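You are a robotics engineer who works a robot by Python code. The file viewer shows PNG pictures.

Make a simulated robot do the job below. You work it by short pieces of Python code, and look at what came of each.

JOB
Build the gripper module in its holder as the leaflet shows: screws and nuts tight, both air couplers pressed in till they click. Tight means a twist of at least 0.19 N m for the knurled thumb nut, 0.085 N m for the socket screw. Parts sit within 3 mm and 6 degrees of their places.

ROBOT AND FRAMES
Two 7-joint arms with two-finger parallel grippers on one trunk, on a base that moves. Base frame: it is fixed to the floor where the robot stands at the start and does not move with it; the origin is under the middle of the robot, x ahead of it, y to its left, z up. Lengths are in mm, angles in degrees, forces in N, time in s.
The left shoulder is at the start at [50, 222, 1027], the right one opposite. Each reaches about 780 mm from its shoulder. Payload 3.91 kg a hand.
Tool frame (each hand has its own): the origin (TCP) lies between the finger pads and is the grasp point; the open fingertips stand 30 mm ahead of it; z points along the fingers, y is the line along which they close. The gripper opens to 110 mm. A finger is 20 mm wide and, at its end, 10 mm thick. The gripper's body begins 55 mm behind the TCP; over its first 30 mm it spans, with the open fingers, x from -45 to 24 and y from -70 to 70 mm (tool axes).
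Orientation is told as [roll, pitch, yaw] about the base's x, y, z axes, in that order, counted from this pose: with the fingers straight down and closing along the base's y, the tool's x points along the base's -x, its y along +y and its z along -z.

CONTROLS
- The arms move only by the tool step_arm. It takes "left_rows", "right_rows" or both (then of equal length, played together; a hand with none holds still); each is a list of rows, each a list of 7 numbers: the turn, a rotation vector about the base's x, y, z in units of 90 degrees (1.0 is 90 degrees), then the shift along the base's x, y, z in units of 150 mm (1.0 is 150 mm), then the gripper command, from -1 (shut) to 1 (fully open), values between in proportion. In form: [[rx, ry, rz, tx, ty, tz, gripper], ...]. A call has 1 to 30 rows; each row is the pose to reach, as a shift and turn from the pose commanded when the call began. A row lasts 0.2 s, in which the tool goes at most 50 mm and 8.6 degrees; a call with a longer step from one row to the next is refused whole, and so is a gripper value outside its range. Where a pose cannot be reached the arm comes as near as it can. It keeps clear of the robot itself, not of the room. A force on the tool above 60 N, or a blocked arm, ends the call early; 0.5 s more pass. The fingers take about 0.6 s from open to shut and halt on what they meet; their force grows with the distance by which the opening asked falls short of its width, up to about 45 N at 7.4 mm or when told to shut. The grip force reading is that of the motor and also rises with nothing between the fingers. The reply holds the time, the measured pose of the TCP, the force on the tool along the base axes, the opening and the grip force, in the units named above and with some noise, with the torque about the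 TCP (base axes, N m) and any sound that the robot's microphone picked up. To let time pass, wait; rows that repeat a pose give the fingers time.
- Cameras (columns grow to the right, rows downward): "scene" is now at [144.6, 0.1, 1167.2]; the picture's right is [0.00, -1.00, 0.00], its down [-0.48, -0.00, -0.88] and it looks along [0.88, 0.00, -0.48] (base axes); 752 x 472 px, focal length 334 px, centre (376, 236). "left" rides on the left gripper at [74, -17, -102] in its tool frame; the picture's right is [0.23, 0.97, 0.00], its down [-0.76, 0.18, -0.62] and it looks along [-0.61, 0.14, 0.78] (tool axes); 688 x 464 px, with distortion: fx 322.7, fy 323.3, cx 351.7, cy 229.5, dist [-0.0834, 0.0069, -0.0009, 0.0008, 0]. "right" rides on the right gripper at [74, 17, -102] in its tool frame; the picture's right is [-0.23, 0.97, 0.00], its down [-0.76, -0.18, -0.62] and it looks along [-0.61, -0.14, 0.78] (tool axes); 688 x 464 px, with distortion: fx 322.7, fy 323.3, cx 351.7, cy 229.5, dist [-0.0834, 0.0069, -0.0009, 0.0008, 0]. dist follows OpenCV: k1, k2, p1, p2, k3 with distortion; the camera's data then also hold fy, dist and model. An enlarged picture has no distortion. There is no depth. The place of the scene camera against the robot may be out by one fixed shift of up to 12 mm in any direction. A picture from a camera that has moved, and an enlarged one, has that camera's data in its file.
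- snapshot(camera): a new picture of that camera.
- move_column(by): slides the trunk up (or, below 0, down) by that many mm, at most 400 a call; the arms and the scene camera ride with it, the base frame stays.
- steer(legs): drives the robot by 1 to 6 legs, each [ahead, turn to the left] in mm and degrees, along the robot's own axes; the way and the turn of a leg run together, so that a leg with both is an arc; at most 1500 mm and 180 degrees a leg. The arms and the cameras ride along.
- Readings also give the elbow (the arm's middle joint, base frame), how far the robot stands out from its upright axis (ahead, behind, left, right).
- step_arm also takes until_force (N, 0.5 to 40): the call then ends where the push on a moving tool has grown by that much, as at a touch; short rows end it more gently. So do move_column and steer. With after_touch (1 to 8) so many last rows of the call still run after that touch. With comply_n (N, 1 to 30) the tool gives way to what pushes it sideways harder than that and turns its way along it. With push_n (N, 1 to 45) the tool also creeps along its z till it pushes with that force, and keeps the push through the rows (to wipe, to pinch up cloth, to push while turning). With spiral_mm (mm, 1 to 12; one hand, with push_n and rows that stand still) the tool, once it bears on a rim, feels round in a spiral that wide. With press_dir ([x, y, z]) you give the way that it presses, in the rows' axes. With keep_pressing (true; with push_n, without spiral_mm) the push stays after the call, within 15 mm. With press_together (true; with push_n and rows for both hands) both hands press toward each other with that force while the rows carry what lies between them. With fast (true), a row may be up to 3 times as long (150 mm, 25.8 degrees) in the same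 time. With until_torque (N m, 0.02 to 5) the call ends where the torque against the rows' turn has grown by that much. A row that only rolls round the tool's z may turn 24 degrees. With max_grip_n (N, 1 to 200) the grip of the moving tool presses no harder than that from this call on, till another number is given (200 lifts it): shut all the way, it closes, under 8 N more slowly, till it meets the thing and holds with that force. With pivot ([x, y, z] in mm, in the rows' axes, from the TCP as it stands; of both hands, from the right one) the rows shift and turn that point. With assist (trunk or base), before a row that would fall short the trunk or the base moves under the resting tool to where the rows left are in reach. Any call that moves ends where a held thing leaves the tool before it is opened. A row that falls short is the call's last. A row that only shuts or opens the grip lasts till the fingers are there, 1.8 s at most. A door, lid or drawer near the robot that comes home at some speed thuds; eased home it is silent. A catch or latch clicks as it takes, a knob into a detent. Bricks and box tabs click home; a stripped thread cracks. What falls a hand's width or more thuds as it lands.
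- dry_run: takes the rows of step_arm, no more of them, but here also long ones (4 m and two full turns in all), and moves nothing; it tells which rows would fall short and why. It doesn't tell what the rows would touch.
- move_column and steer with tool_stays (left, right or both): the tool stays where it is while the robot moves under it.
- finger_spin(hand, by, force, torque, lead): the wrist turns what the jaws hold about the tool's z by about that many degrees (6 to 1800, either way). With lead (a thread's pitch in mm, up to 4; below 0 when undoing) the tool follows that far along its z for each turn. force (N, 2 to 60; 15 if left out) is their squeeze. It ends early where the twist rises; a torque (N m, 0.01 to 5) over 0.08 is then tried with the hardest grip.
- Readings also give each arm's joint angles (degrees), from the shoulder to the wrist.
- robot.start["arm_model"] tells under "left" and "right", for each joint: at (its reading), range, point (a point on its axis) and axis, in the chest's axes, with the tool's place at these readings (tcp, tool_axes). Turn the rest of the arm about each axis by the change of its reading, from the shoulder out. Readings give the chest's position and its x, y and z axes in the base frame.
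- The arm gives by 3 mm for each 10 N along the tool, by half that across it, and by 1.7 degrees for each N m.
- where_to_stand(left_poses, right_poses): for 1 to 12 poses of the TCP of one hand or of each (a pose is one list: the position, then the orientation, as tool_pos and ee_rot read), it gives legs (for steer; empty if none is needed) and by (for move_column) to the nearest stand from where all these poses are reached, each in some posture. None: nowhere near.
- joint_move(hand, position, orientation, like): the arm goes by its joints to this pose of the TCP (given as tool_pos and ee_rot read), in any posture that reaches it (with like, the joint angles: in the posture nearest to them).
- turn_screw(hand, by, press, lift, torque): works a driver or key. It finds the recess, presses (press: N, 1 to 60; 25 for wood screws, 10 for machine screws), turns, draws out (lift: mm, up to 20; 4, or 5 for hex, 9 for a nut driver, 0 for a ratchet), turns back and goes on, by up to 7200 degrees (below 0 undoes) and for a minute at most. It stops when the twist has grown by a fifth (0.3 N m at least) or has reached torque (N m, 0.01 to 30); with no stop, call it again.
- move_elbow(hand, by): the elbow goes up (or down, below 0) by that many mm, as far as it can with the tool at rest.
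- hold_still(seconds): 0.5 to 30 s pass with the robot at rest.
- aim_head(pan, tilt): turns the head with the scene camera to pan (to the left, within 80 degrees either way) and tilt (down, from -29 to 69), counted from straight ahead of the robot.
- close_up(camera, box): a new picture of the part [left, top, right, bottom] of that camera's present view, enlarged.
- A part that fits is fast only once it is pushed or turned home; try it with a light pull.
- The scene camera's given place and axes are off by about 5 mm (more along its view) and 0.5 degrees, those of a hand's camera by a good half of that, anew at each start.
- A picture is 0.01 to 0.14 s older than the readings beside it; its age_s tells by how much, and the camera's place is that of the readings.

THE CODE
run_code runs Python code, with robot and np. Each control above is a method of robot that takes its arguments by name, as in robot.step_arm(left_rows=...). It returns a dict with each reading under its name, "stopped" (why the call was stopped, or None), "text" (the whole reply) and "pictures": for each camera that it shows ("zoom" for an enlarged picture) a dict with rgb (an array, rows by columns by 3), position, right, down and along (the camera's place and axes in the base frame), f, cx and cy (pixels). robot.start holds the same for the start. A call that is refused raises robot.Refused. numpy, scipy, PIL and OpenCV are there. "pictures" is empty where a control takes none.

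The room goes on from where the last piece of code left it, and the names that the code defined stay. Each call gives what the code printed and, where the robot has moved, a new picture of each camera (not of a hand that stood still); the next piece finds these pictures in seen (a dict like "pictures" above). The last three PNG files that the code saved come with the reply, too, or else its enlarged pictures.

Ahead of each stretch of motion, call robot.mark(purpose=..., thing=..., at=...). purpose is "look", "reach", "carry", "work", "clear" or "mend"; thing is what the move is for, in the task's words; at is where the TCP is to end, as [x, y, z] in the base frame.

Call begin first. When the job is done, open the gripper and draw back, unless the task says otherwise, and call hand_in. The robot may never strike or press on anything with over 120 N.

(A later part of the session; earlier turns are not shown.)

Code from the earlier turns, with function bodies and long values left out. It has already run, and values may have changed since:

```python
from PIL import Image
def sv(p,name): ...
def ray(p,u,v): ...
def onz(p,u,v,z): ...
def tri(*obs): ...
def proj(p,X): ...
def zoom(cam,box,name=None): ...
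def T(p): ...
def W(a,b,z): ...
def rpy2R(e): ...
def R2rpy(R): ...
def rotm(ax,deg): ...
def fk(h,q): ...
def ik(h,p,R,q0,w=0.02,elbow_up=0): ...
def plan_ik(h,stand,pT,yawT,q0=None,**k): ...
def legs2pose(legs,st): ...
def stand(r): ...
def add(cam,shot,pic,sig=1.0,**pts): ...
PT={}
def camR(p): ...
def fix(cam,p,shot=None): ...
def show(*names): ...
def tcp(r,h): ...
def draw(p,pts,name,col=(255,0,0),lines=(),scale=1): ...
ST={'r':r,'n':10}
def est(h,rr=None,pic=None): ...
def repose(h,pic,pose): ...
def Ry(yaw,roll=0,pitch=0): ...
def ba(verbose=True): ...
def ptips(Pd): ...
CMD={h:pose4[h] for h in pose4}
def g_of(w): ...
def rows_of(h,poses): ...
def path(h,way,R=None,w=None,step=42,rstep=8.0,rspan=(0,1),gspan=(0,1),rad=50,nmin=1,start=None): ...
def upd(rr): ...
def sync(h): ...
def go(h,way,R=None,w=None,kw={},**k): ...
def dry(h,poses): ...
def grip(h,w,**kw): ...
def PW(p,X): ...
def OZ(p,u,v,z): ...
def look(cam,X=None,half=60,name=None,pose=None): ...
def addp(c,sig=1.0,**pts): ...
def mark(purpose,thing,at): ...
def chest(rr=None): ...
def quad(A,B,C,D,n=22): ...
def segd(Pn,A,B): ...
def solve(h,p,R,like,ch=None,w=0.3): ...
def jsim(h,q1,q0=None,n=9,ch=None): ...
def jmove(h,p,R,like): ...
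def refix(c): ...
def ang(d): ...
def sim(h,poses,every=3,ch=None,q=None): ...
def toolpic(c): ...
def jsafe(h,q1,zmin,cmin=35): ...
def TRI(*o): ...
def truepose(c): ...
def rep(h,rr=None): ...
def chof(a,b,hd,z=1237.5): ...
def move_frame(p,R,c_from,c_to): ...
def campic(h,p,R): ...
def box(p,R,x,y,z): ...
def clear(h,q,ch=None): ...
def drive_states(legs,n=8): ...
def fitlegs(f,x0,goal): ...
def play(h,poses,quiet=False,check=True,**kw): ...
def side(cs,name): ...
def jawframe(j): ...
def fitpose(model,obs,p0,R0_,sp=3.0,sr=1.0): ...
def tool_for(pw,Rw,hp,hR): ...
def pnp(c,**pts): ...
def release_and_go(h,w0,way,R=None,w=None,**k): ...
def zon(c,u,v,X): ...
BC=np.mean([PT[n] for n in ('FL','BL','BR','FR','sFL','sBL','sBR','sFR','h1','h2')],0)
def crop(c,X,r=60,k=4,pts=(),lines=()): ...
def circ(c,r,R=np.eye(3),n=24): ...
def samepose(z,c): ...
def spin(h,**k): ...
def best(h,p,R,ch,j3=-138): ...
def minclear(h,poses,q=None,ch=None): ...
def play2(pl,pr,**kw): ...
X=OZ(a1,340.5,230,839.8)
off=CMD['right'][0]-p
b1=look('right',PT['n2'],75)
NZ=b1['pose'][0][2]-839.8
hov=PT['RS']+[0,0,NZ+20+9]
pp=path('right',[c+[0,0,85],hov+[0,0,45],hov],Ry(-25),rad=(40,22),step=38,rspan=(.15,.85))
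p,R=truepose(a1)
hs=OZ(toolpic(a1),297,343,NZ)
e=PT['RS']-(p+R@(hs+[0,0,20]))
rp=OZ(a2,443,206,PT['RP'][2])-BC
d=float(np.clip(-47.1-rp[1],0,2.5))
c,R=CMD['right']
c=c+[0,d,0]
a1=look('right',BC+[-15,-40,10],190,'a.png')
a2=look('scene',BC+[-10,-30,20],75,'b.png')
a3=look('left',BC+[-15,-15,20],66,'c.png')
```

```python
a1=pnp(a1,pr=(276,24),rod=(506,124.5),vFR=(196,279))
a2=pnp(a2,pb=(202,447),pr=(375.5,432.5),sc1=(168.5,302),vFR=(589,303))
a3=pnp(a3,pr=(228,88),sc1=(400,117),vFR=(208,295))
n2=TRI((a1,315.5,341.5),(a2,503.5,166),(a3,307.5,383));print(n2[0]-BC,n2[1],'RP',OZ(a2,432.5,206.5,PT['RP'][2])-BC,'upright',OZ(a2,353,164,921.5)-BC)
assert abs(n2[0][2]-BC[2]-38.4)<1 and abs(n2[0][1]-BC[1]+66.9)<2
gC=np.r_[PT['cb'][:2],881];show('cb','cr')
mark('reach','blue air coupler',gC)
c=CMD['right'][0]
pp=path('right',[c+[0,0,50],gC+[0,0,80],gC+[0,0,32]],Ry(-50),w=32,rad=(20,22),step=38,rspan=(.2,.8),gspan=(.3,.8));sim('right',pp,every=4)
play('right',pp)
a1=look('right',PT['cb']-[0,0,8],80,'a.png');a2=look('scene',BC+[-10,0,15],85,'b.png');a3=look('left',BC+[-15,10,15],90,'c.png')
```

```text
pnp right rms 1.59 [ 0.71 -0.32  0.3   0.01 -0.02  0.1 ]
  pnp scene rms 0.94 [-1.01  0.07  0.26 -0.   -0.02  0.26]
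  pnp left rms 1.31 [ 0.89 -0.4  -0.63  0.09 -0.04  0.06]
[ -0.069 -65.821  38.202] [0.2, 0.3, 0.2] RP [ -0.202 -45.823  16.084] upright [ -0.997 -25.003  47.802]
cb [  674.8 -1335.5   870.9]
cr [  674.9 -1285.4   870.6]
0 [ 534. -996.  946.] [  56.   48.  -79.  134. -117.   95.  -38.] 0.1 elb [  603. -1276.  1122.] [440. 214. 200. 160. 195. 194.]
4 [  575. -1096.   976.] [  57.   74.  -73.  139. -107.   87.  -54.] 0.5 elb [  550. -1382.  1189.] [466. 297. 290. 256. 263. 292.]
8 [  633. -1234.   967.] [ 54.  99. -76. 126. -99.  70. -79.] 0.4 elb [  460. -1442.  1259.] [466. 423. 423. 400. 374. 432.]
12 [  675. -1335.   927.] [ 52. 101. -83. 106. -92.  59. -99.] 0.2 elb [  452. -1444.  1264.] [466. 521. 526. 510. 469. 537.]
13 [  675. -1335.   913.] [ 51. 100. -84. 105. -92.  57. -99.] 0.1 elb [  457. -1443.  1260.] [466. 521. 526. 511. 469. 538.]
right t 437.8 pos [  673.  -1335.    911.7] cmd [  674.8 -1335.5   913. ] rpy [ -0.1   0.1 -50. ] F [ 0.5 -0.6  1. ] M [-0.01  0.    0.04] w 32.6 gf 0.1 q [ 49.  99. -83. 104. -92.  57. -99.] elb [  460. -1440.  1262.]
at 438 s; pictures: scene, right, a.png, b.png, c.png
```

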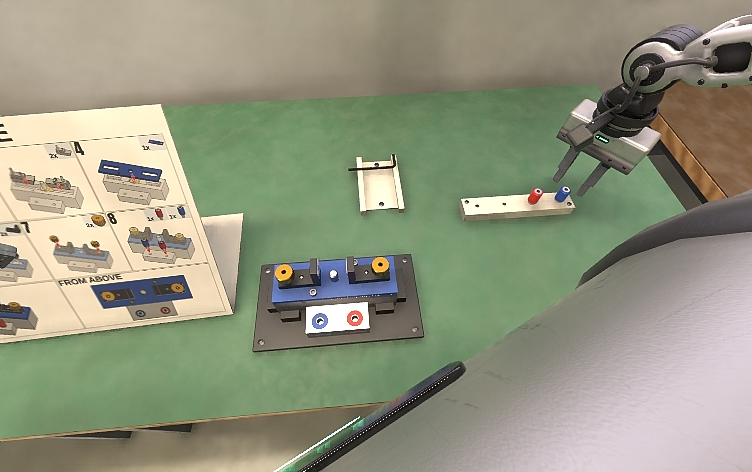

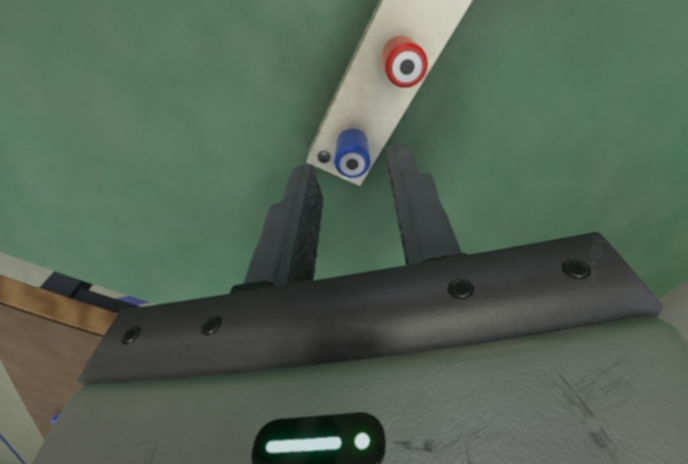

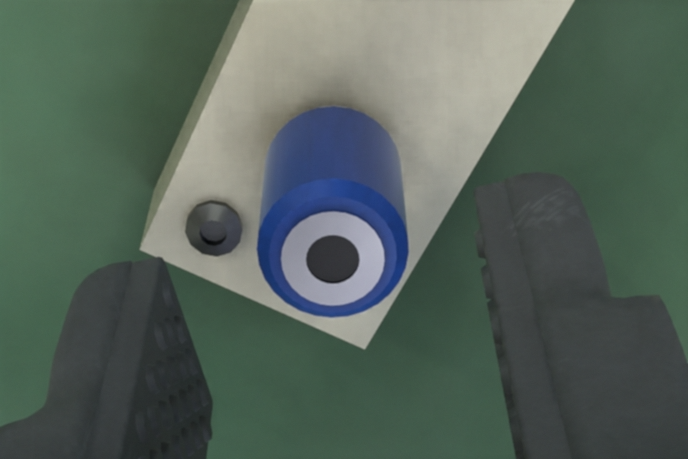

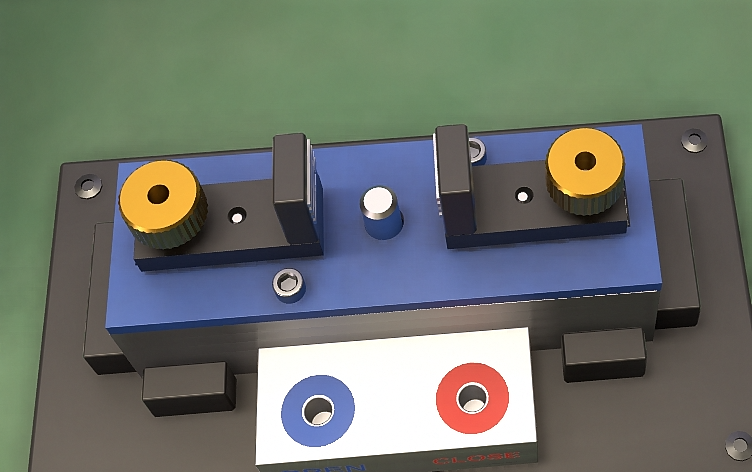

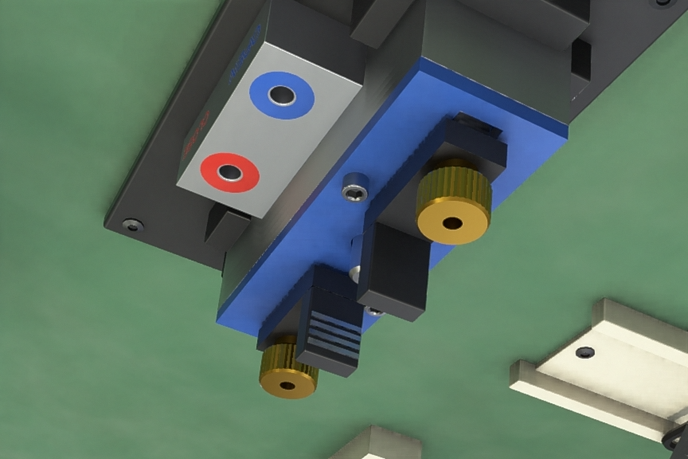

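```python
p,R=a1['pose'];X=OZ(a1,332.5,259,870.8);off=CMD['right'][0]-p;print(X,p,off,'dia',np.linalg.norm(OZ(a1,257,247,868)-OZ(a1,409,247,868)))
go('right',[X+[0,0,10.2]+off*.7],w=27,step=24)
grip('right',0)
b1=look('right',PT['cb'],75);CZ=b1['pose'][0][2]-870.8;print(CZ)
hov=PT['pb']+[0,0,CZ+31+26]
mark('carry','blue air coupler',hov-[0,0,26])
c=CMD['right'][0]
pp=path('right',[c+[0,0,90],(610,-1080,998),hov+[0,0,78],hov],Ry(-10),rad=(45,80,22),step=38,rspan=(.15,.85));sim('right',pp,every=3)
play('right',pp)
a1=look('right',PT['pb']+[5,-10,15],190,'a.png');a2=look('scene',PT['pb']+[0,-20,25],70,'b.png');a3=look('left',PT['pb']+[0,-10,25],62,'c.png')
```

```text
[  673.324 -1335.696   870.8  ] [  673.524 -1335.24    911.538] [ 1.24  -0.219  1.462] dia 18.10237776176387
right t 439.0 pos [  675.3 -1335.    881.5] cmd [  674.2 -1335.8   882. ] rpy [ -0.1   0.1 -50. ] F [-0.7  1.   0.1] M [-0.    0.01 -0.01] w 26.5 gf 0.1 q [ 47.  96. -85. 101. -94.  52. -98.] elb [  470. -1433.  1248.] 
right t 439.6 pos [  675.2 -1335.1   881.5] cmd [  674.2 -1335.8   882. ] rpy [ -0.1   0.1 -50. ] F [ 0.7 -0.4 -0.7] M [ 0.02  0.01 -0.01] w 16.2 gf 44.9 q [ 47.  96. -85. 101. -94.  52. -98.] elb [  470. -1433.  1248.] 
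10.88803443046595
0 [  674. -1336.   895.] [ 48.  98. -84. 103. -93.  54. -99.] 0.1 elb [  465. -1440.  1255.] [466. 521. 526. 512. 470. 537.]
3 [  666. -1302.   975.] [ 53. 104. -75. 114. -91.  68. -95.] 0.3 elb [  441. -1447.  1275.] [466. 492. 492. 473. 439. 502.]
6 [  639. -1196.   986.] [ 55.  93. -70. 127. -98.  77. -81.] 0.3 elb [  485. -1431.  1242.] [466. 389. 386. 358. 345. 395.]
9 [  607. -1091.   996.] [  59.   72.  -69.  133. -102.   90.  -68.] 0.4 elb [  557. -1376.  1191.] [466. 292. 284. 248. 264. 288.]
12 [ 550. -997.  998.] [  63.   49.  -74.  134. -106.   99.  -55.] 0.3 elb [  614. -1276.  1148.] [441. 221. 205. 163. 223. 198.]
15 [ 486. -909.  992.] [  64.   25.  -80.  128. -109.  103.  -46.] 0.3 elb [  627. -1154.  1122.] [336. 188. 162. 127. 223. 135.]
18 [ 483. -905.  920.] [  58.   25.  -88.  122. -121.   96.  -50.] 0.1 elb [  612. -1163.  1092.] [344. 162. 138. 101. 195. 116.]
right t 443.9 pos [ 484.3 -904.2  919. ] cmd [ 483.1 -904.9  919.8] rpy [  0.2   0.2 -10.2] F [1. 0. 0.] M [0. 0. 0.] w 16.2 gf 44.8 q [  63.   25.  -93.  122. -118.   91.  -48.] elb [  626. -1160.  1114.]
at 444 s; pictures: scene, right, a.png, b.png, c.png
```

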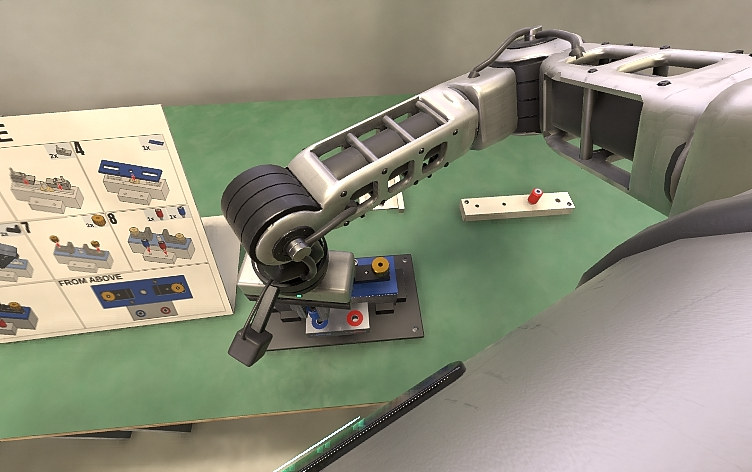

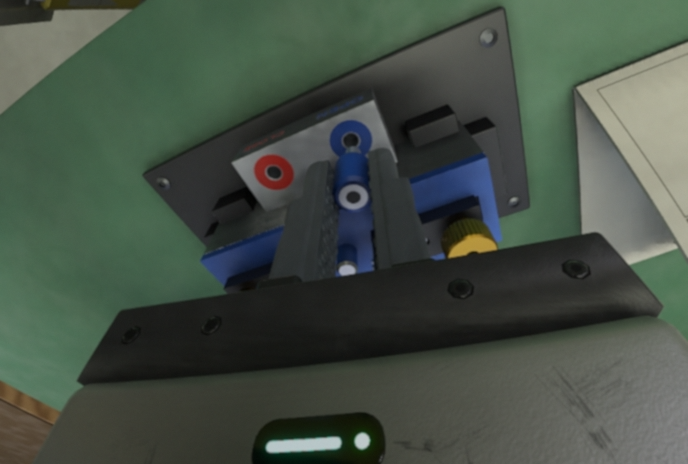

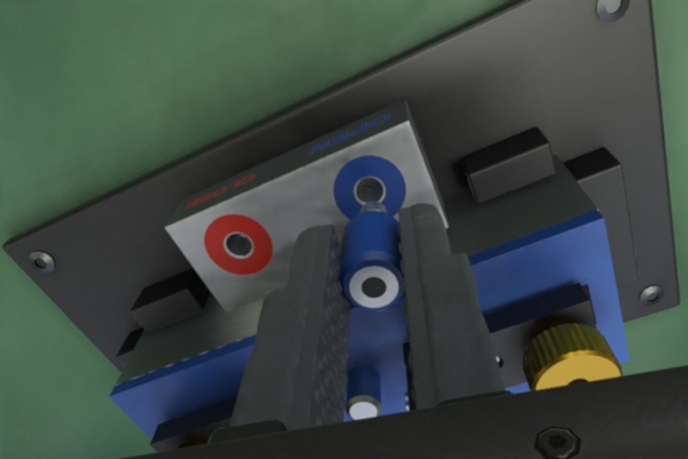

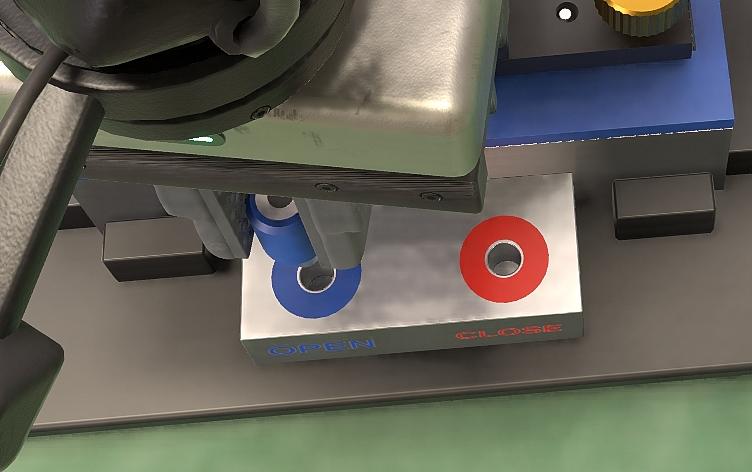

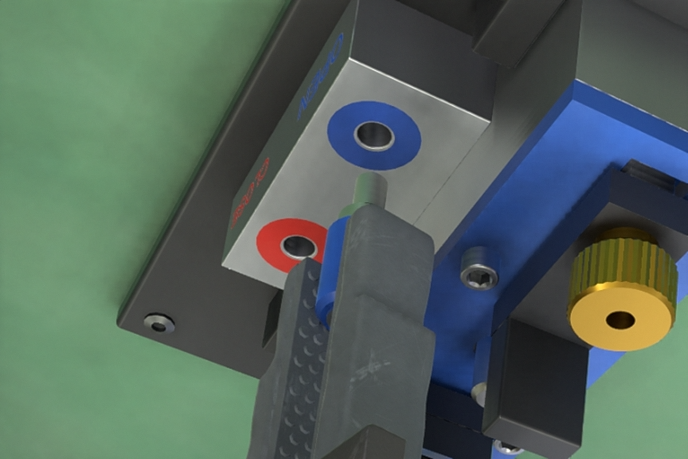

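```python
a1=pnp(a1,pb=(370,190),pr=(238.5,244.5),rod=(364,410),vFR=(109,397),vFL=(604,220))
a3=pnp(a3,pb=(374.5,135),pr=(300,246.5),sc1=(478.5,277),vFL=(572,98))
p,R=truepose(a1);hs=OZ(toolpic(a1),373,287,CZ);print(p,hs)
print('stem px',PW(a3,p+R@(hs+[0,0,43])),PW(a1,p+R@(hs+[0,0,43])))
e=PT['pb']-(p+R@(hs+[0,0,43]));print(e)
assert np.abs(e[:2]).max()<3
c=CMD['right'][0]+[e[0]*.85,e[1]*.85,0]
go('right',[c-[0,0,6],c-[0,0,29]],rad=2,step=7,kw=dict(until_force=5));print(ST['r']['text'][-300:])
a1=look('right',PT['pb']+[5,-10,15],190,'a.png');a2=look('scene',PT['pb']+[0,-20,25],70,'b.png');a3=look('left',PT['pb']+[0,-10,25],62,'c.png')
```

```text
pnp right rms 1.33 [ 0.05  0.08 -0.42 -0.04  0.03 -0.03]
  pnp left rms 1.63 [ 0.07 -0.4   0.04  0.1   0.03 -0.02]
[ 483.8   -904.362  919.559] [-0.237 -0.194 10.888]
stem px [371.446 177.232] [372.504 211.212]
[ -0.789  -0.599 -13.78 ]
right t 446.9 pos [ 484.9 -905.5  894.3] cmd [ 484.1 -905.7  893.9] rpy [  0.1   0.1 -10.3] F [-0.4  2.1 -0.1] M [-0.13 -0.    0.  ] w 16.2 gf 45.0 q [  61.   25.  -95.  120. -122.   88.  -49.] elb [  619. -1161.  1101.] {'stopped': "stopped in row 12 (right hand): the force on the tool changed by as much as was asked; the commanded pose now lies on the row's line, as far along as the tool got", 'heard': 'snap'}
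.4, 1239.6]
chest axes: [[0.6129, 0.7902, 0.0], [-0.7902, 0.6129, -0.0001], [0.0, 0.0001, 1.0]]
head pan, tilt: [-30.0, 58.0]
heard: snap
stopped in row 12 (right hand): the force on the tool changed by as much as was asked; the commanded pose now lies on the row's line, as far along as the tool got
at 447 s; pictures: scene, right, a.png, b.png, c.png
```

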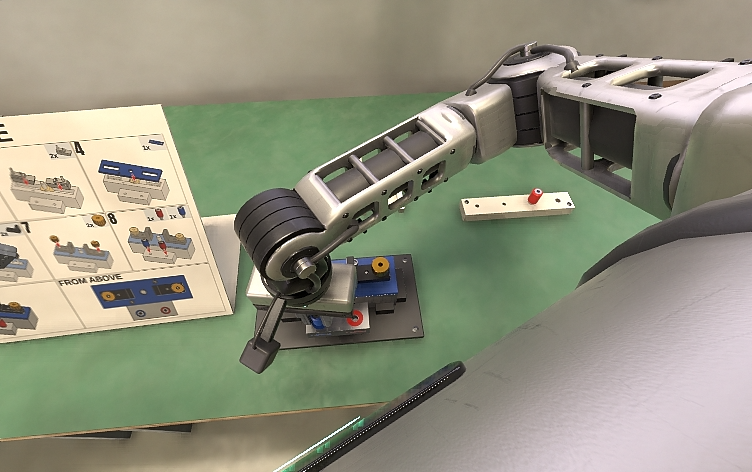

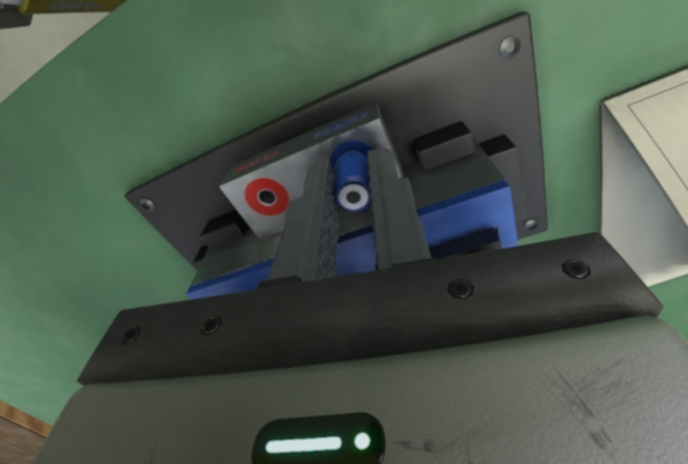

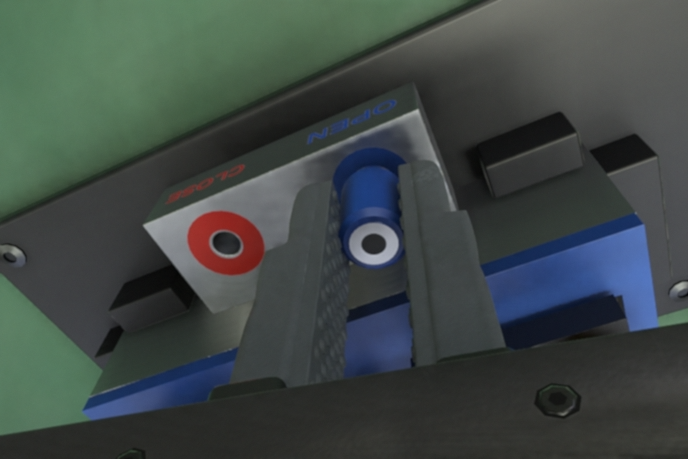

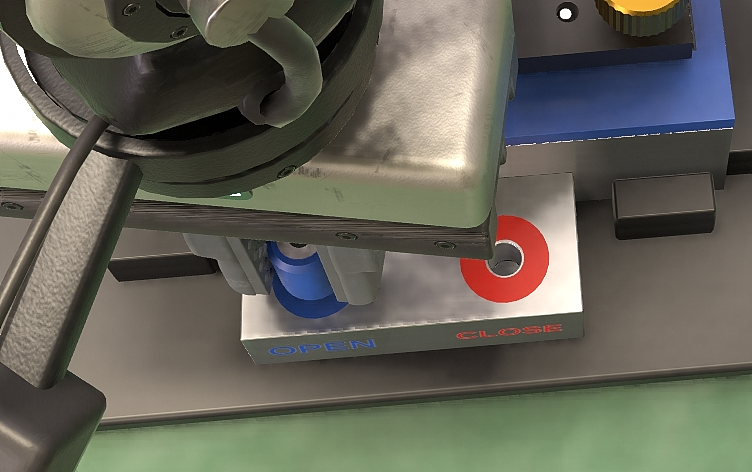

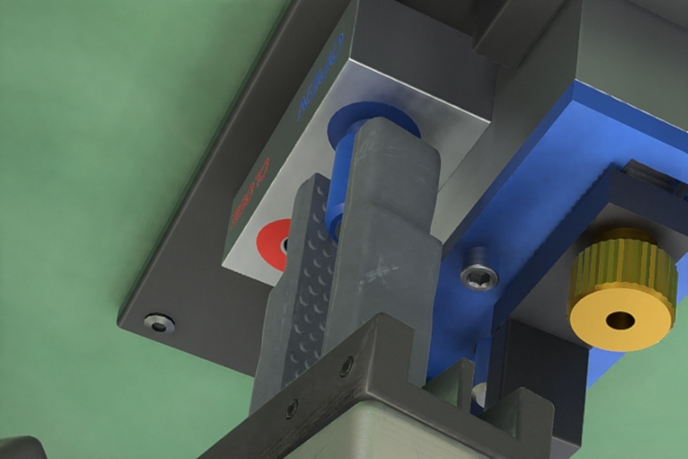

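```python
def press_pull(h,up=1.2):
    c,R=CMD[h]
    r=play(h,[(c-[0,0,3],R,-1),(c-[0,0,3],R,-1),(c-[0,0,1],R,-1),(c+[0,0,up],R,-1),(c+[0,0,up],R,-1),(c+[0,0,up],R,-1)])
    print('mean force',r.get(h+'_mean force'));return r
mark('work','blue air coupler',CMD['right'][0])
press_pull('right')
a1=look('right',PT['pb']+[5,-10,15],190,'a.png');a3=look('left',PT['pb']+[0,-10,25],62,'c.png')
```

```text
right t 448.1 pos [ 485.  -905.6  894.3] cmd [ 484.1 -905.7  895.1] rpy [  0.1   0.2 -10.3] F [ 0.1  1.5 -5.5] M [-0.14 -0.03  0.01] w 16.2 gf 45.1 q [  61.   25.  -95.  120. -122.   88.  -49.] elb [  619. -1161.  1101.] 
mean force [-0.96, 1.34, -5.14]
at 448 s; pictures: scene, a.png, c.png
```

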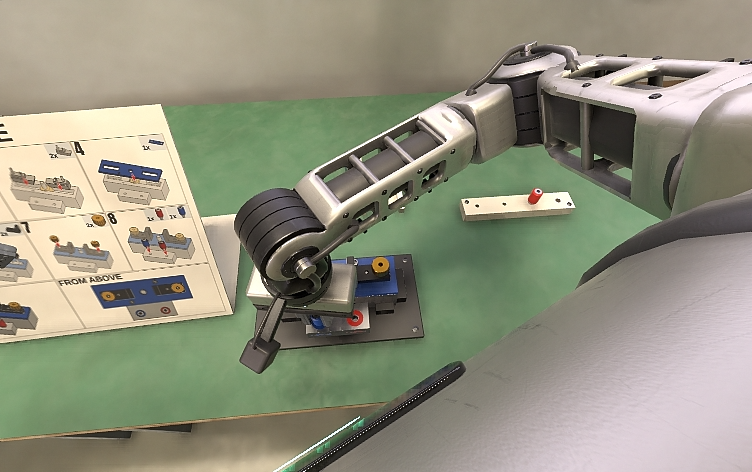

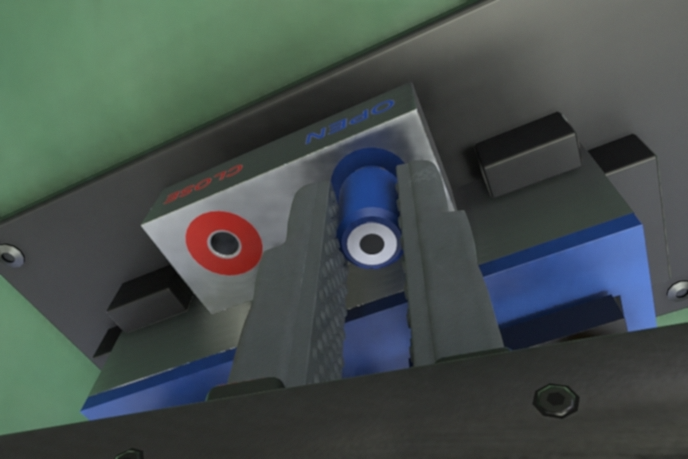

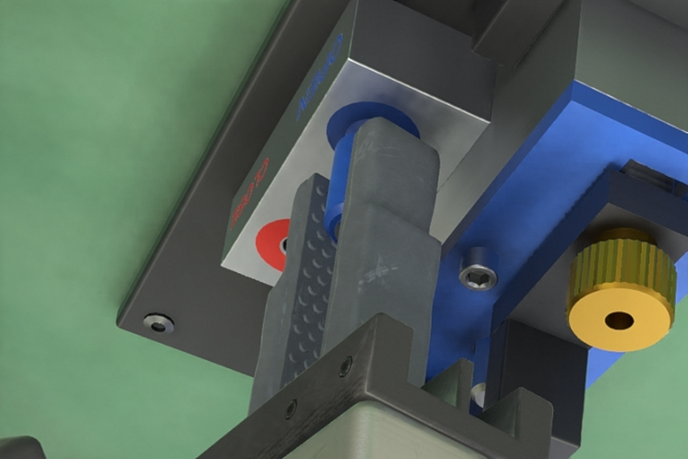

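```python
c,R=CMD['right'];c=c-[0,0,1.2]
mark('clear','blue air coupler',c+[0,0,80])
play('right',[(c,R,g_of(27))])
gC=np.r_[PT['cr'][:2],881]
mark('reach','red air coupler',gC)
pp=path('right',[c+[0,0,95],(610,-1080,990),gC+[0,0,80],gC+[0,0,32]],Ry(-50),w=32,rad=(25,80,22),step=38,rspan=(.2,.8),gspan=(.3,.8))
play('right',pp)
a1=look('right',PT['cr']-[0,0,8],80,'a.png');a2=look('scene',BC+[-15,0,15],85,'b.png');a3=look('left',BC+[-15,10,15],90,'c.png')
```

```text
right t 448.7 pos [ 485.1 -905.4  894.7] cmd [ 484.1 -905.7  893.9] rpy [  0.1   0.1 -10.3] F [ 0.9 -0.5  0.4] M [-0.02 -0.02  0.  ] w 27.2 gf 0.2 q [  61.   25.  -95.  120. -122.   88.  -49.] elb [  619. -1159.  1102.] 
right t 452.5 pos [  674.4 -1284.8   911.3] cmd [  674.9 -1285.4   913. ] rpy [ -0.1   0.1 -50.1] F [-0.2  0.7  1.1] M [-0.05 -0.02  0.  ] w 30.1 gf 0.1 q [ 54.  95. -84. 109. -97.  61. -89.] elb [  474. -1436.  1246.]
at 453 s; pictures: scene, right, a.png, b.png, c.png
```

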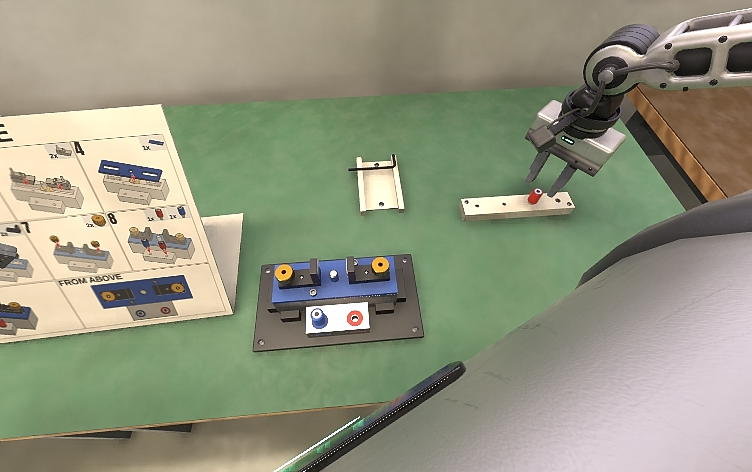

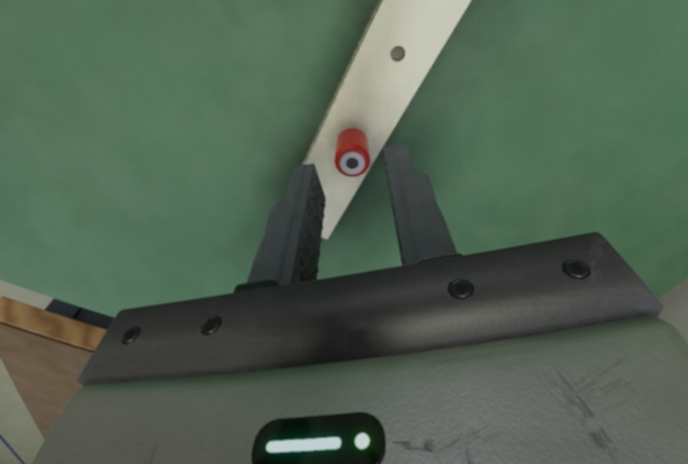

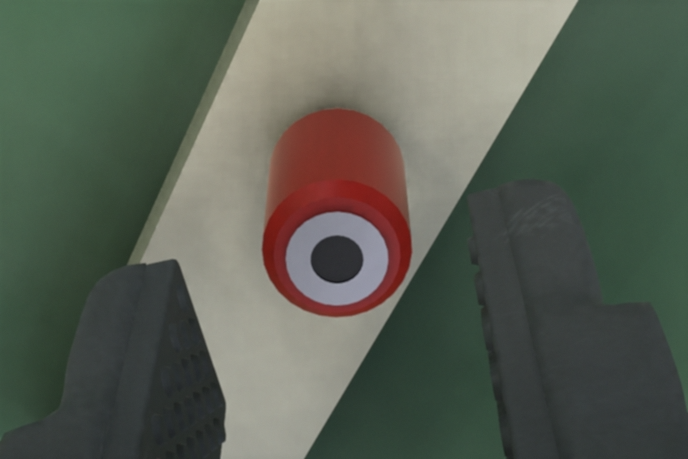

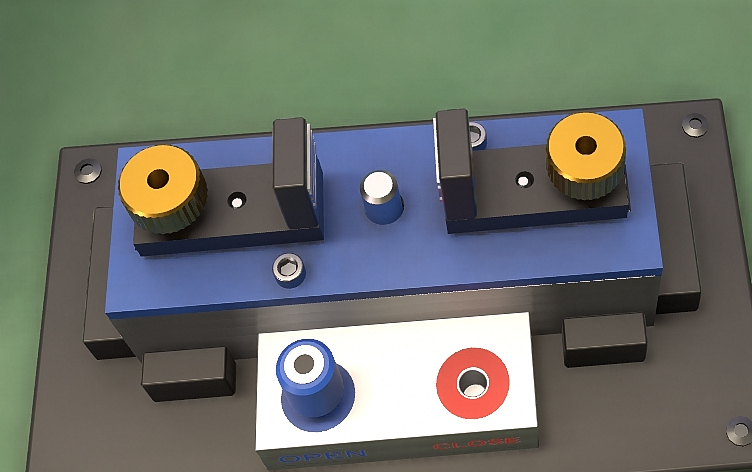

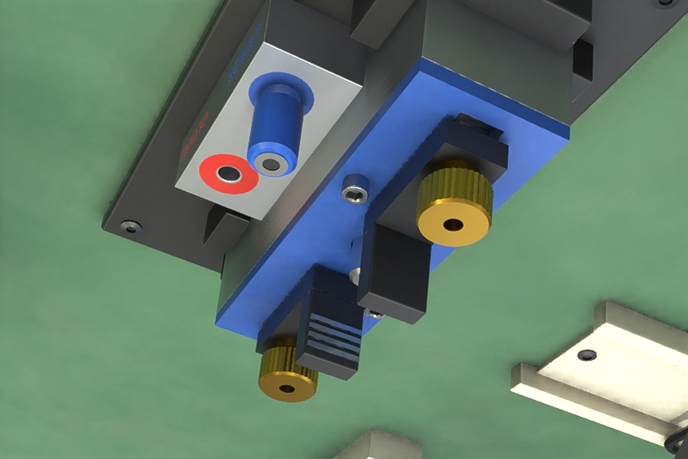

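```python
p,R=a1['pose'];X=OZ(a1,337,259.5,870.8);off=CMD['right'][0]-p;print(X,p,off)
go('right',[X+[0,0,10.2]+off*.7],w=26,step=24)
grip('right',0)
b1=look('right',PT['cr'],75);CZ=b1['pose'][0][2]-870.8;print(CZ)
hov=PT['pr']+[0,0,CZ+31+22]
mark('carry','red air coupler',hov-[0,0,22])
c=CMD['right'][0]
pp=path('right',[c+[0,0,90],(610,-1080,998),hov+[0,0,82],hov],Ry(-10),rad=(45,80,22),step=38,rspan=(.15,.85))
play('right',pp)
a1=look('right',PT['pr']+[5,10,15],190,'a.png');a2=look('scene',PT['pr']+[0,20,25],70,'b.png');a3=look('left',PT['pr']+[0,25,25],62,'c.png')
```

```text
[  673.689 -1285.13    870.8  ] [  674.102 -1285.129   911.628] [ 0.822 -0.254  1.372]
right t 453.7 pos [  673.  -1284.9   882.1] cmd [  674.3 -1285.3   882. ] rpy [ -0.1   0.1 -50.1] F [-0.4 -0.3 -0.2] M [ 0.   -0.04  0.  ] w 27.1 gf 0.0 q [  51.   92.  -86.  106. -100.   56.  -88.] elb [  485. -1432.  1236.] 
right t 454.3 pos [  672.9 -1285.    882. ] cmd [  674.3 -1285.3   882. ] rpy [ -0.1   0.1 -50.1] F [-0.5  0.1  0.9] M [0.03 0.03 0.  ] w 16.2 gf 44.7 q [  51.   92.  -86.  106. -100.   56.  -88.] elb [  485. -1432.  1236.] 
11.15816466883939
right t 458.2 pos [ 483.2 -955.3  915.3] cmd [ 483.  -954.9  916.1] rpy [ -0.1   0.3 -10.1] F [-0.2 -0.2  0.3] M [-0.04  0.01 -0.02] w 16.2 gf 44.8 q [  60.   35.  -93.  131. -122.   91.  -49.] elb [  614. -1210.  1112.]
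at 458 s; pictures: scene, right, a.png, b.png, c.png
```

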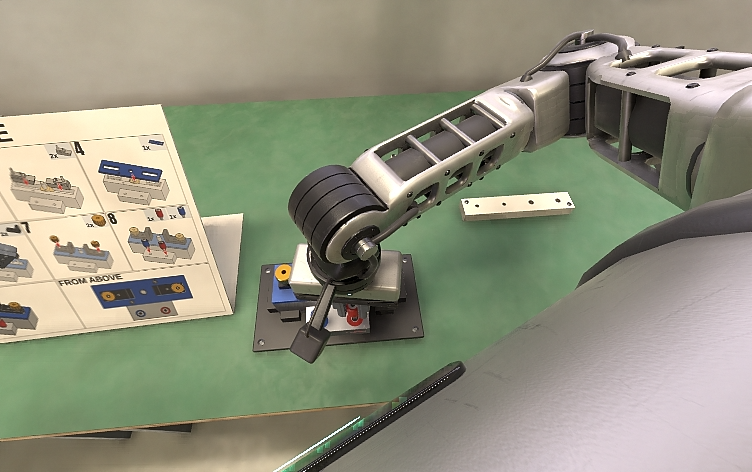

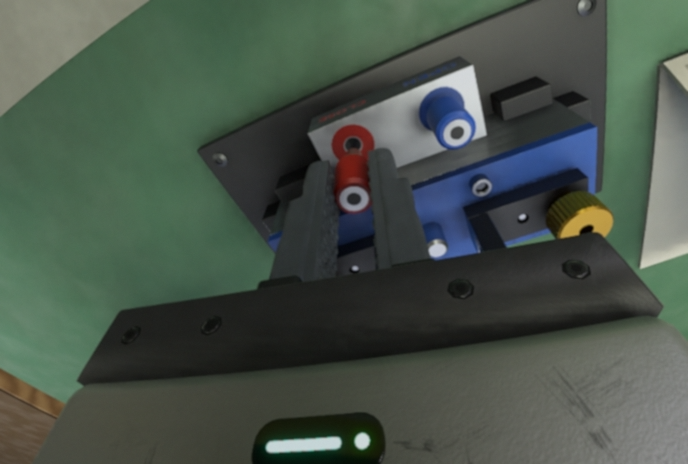

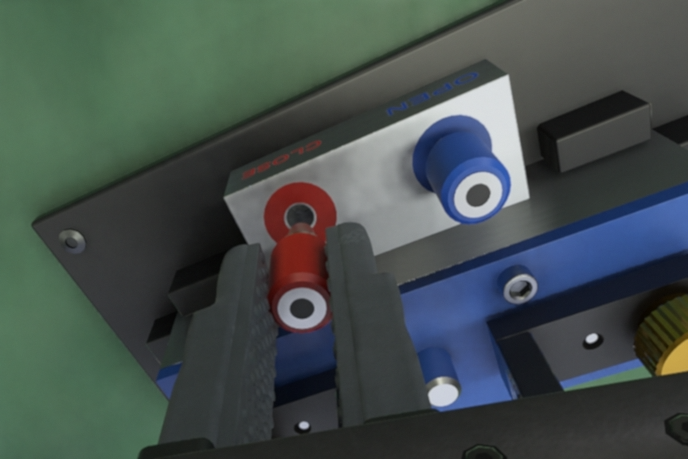

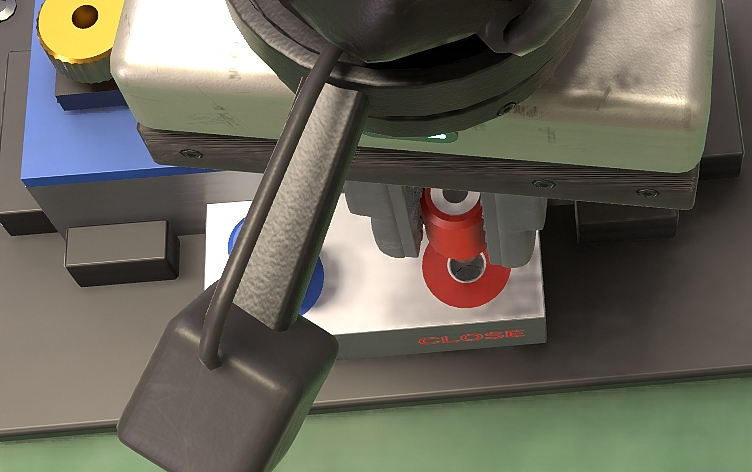

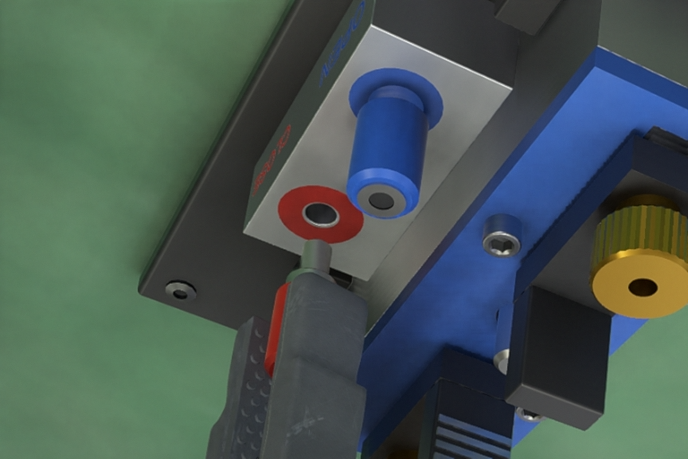

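```python
a1=pnp(a1,pr=(300.5,217.5),rod=(443,394),sc1=(520,289))
a3=pnp(a3,pr=(321,214),sc1=(501.5,245),vFL=(595,66))
print('blue top',TRI((a1,478,195),(a3,381,201))[0]-PT['pb'])
p,R=truepose(a1);hs=OZ(toolpic(a1),302,308.5,CZ);print(p,hs)
print('stem px',PW(a3,p+R@(hs+[0,0,43])),PW(a1,p+R@(hs+[0,0,43])))
e=PT['pr']-(p+R@(hs+[0,0,43]));print(e)
assert np.abs(e[:2]).max()<3
c=CMD['right'][0]+[e[0]*.9,e[1]*.9,0]
mark('work','red air coupler',c-[0,0,22])
go('right',[c-[0,0,5],c-[0,0,26]],rad=2,step=7,kw=dict(until_force=8))
a1=look('right',PT['pr']+[5,10,15],190,'a.png');a3=look('left',PT['pr']+[0,25,25],62,'c.png')
```

```text
pnp right rms 0.48 [ 0.71  0.03 -0.76  0.01  0.03  0.02]
  pnp left rms 1.56 [-0.07 -0.63  0.3   0.08  0.06 -0.03]
blue top [ 0.002 -0.07  31.21 ]
[ 482.754 -954.657  916.262] [-1.418  0.022 11.158]
stem px [318.43  244.768] [301.13  232.881]
[ -0.863   0.026 -10.204]
right t 460.1 pos [ 481.8 -953.8  903.7] cmd [ 481.5 -954.4  903.7] rpy [ -0.1   0.2 -10.1] F [ 0.8 -0.3 -1.2] M [-0.   -0.03 -0.01] w 16.2 gf 44.7 q [  59.   35.  -94.  130. -124.   90.  -49.] elb [  614. -1210.  1104.] {'stopped': "stopped in row 7 (right hand): the force on the tool changed by as much as was asked; the commanded pose now lies on the row's line, as far along as the tool got"}
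at 460 s; pictures: scene, right, a.png, c.png
```

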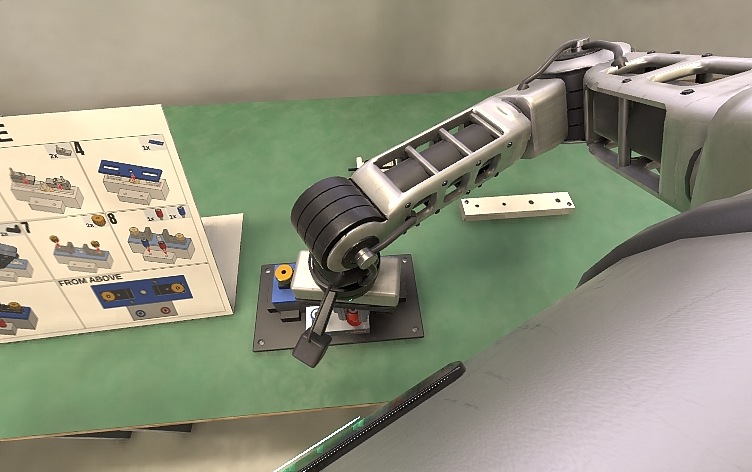

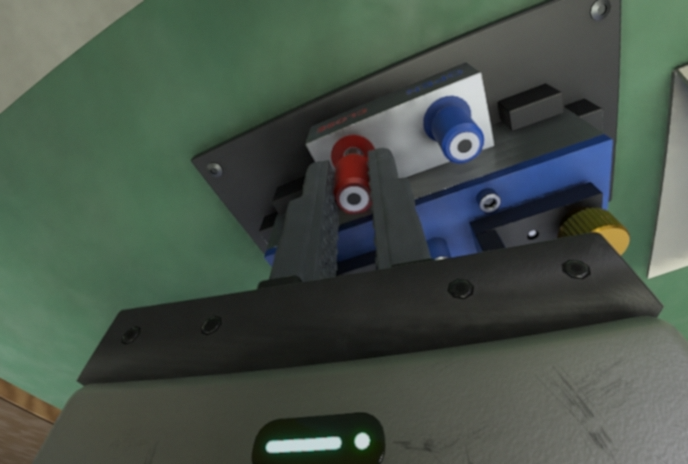

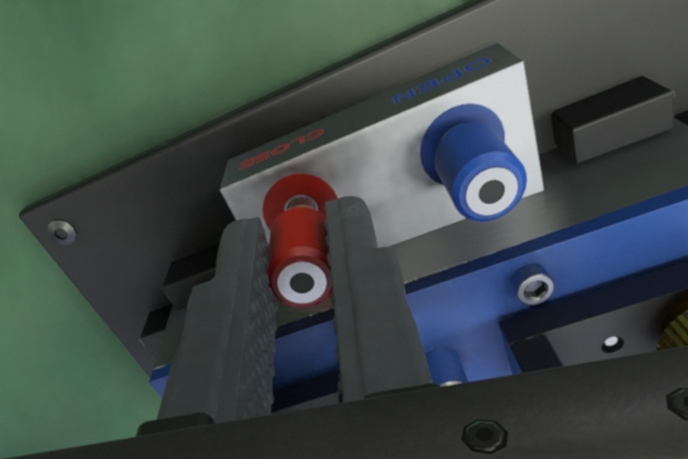

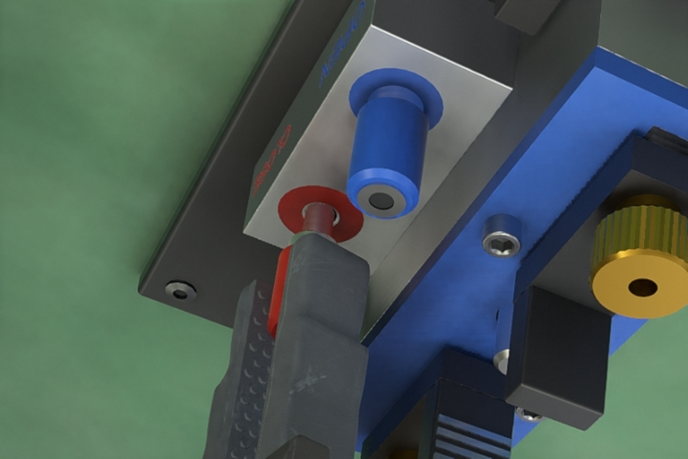

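```python
a1=pnp(a1,sc1=(536,290));b1=look('right',PT['pr'],57);b3=look('left',PT['pr'],57)
Image.fromarray(np.hstack([crop(b1,PT['pr'],100,3),crop(b3,PT['pr'],50,6)])).save('a.png')
print(PW(b3,PT['pr']+[1,0,0])-PW(b3,PT['pr']),PW(b3,PT['pr']+[0,1,0])-PW(b3,PT['pr']),PW(b3,PT['pr']+[0,0,1])-PW(b3,PT['pr']))
print(PW(b1,PT['pr']+[1,0,0])-PW(b1,PT['pr']),PW(b1,PT['pr']+[0,1,0])-PW(b1,PT['pr']),PW(b1,PT['pr']+[0,0,1])-PW(b1,PT['pr']))
```

```text
pnp right rms 0.13 [ 0.13  0.53 -0.01 -0.02  0.    0.01]
[3.63  1.455] [ 1.489 -2.231] [-0.524  3.171]
[4.421 9.534] [10.381 -4.123] [0.014 5.038]
at 460 s; pictures: a.png
```

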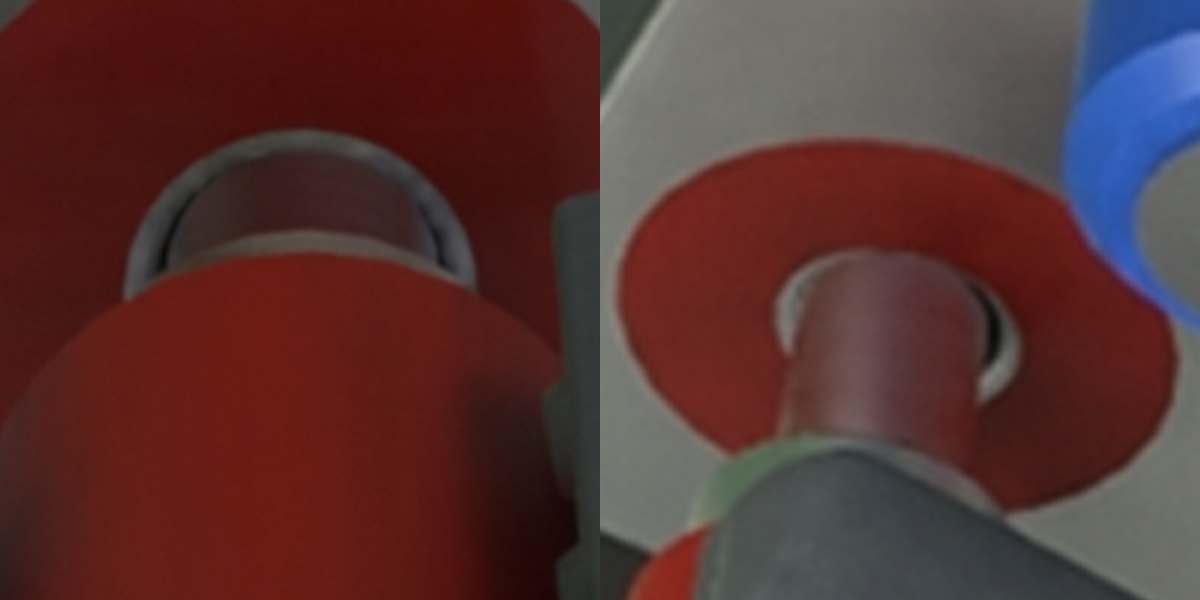

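```python
c,R=CMD['right'];c=c+[0.6,-0.2,0]
play('right',[(c,R,-1)]+[(c-[0,0,z],R,-1) for z in (1.5,4,7,10,12,14)],until_force=9)
a1=look('right',PT['pr']+[5,10,15],190,'a.png');a3=look('left',PT['pr']+[0,25,25],62,'c.png')
```

```text
right t 462.3 pos [ 480.8 -955.5  893.3] cmd [ 480.9 -956.   893.5] rpy [  0.    0.2 -10.2] F [ 0.2 -1.6  0.6] M [ 0.01 -0.09 -0.01] w 16.2 gf 44.7 q [  58.   35.  -95.  128. -125.   89.  -50.] elb [  613. -1213.  1101.] {'stopped': "stopped in row 7 (right hand): the force on the tool changed by as much as was asked; the commanded pose now lies on the row's line, as far along as the tool got", 'heard': 'snap'}
at 462 s; pictures: scene, right, a.png, c.png
```

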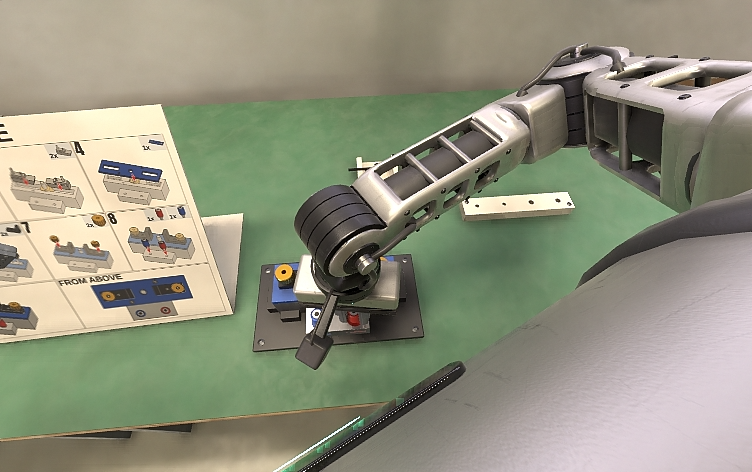

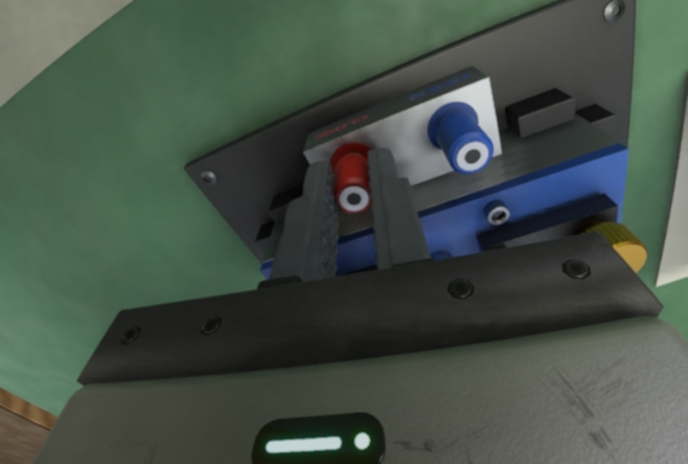

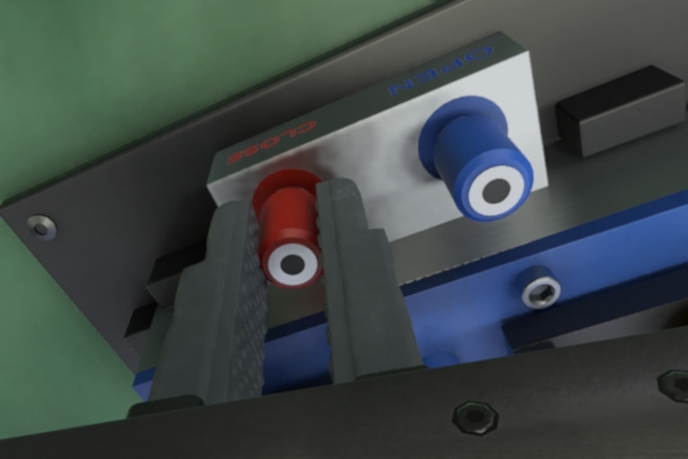

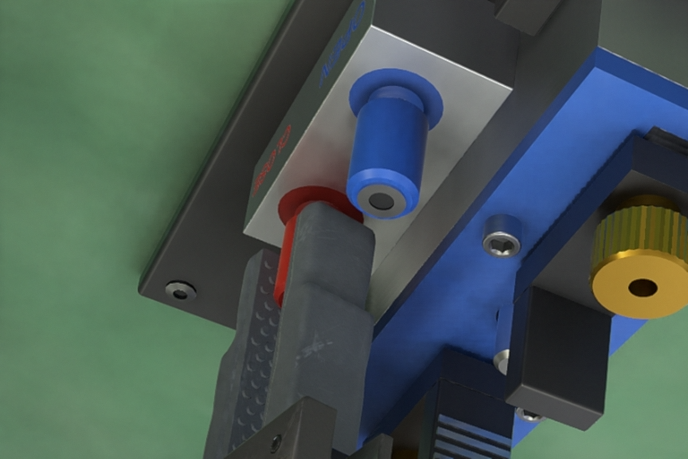

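```python
r=press_pull('right')
if r['right_mean force'][2]<-2:
    c,R=CMD['right'];c=c-[0,0,1.2];end=np.array([600,-1120,1070.])
    mark('clear','red air coupler',end)
    play('right',[(c,R,g_of(27))])
    go('right',[c+[0,0,105],end],w=100,rad=35,step=38,gspan=(.4,1))
a2=look('scene',BC+[-15,0,15],85,'a.png');a3=look('left',BC+[-15,10,15],90,'b.png')
```

```text
right t 463.6 pos [ 480.8 -955.5  893.3] cmd [ 480.9 -956.   894.7] rpy [  0.    0.2 -10.2] F [-1.3 -0.3 -2.9] M [ 0.03 -0.07 -0.01] w 16.2 gf 44.8 q [  58.   35.  -95.  128. -125.   89.  -50.] elb [  613. -1213.  1101.] 
mean force [-0.15, 0.12, -3.27]
right t 464.2 pos [ 480.7 -955.4  893.5] cmd [ 480.9 -956.   893.5] rpy [  0.1   0.2 -10.2] F [-0.9 -0.3 -0.3] M [ 0.02 -0.03 -0.02] w 27.3 gf 0.2 q [  58.   35.  -95.  128. -125.   89.  -50.] elb [  613. -1213.  1101.] 
right t 466.8 pos [  602.5 -1120.4  1069.5] cmd [  600. -1120.  1070.] rpy [-0.2  0.1 -9.6] F [-0.1 -0.4 -1.2] M [ 0.    0.   -0.02] w 100.5 gf 0.0 q [ 73.  80. -67. 137. -87.  96. -90.] elb [  536. -1399.  1228.]
at 467 s; pictures: scene, right, a.png, b.png
```

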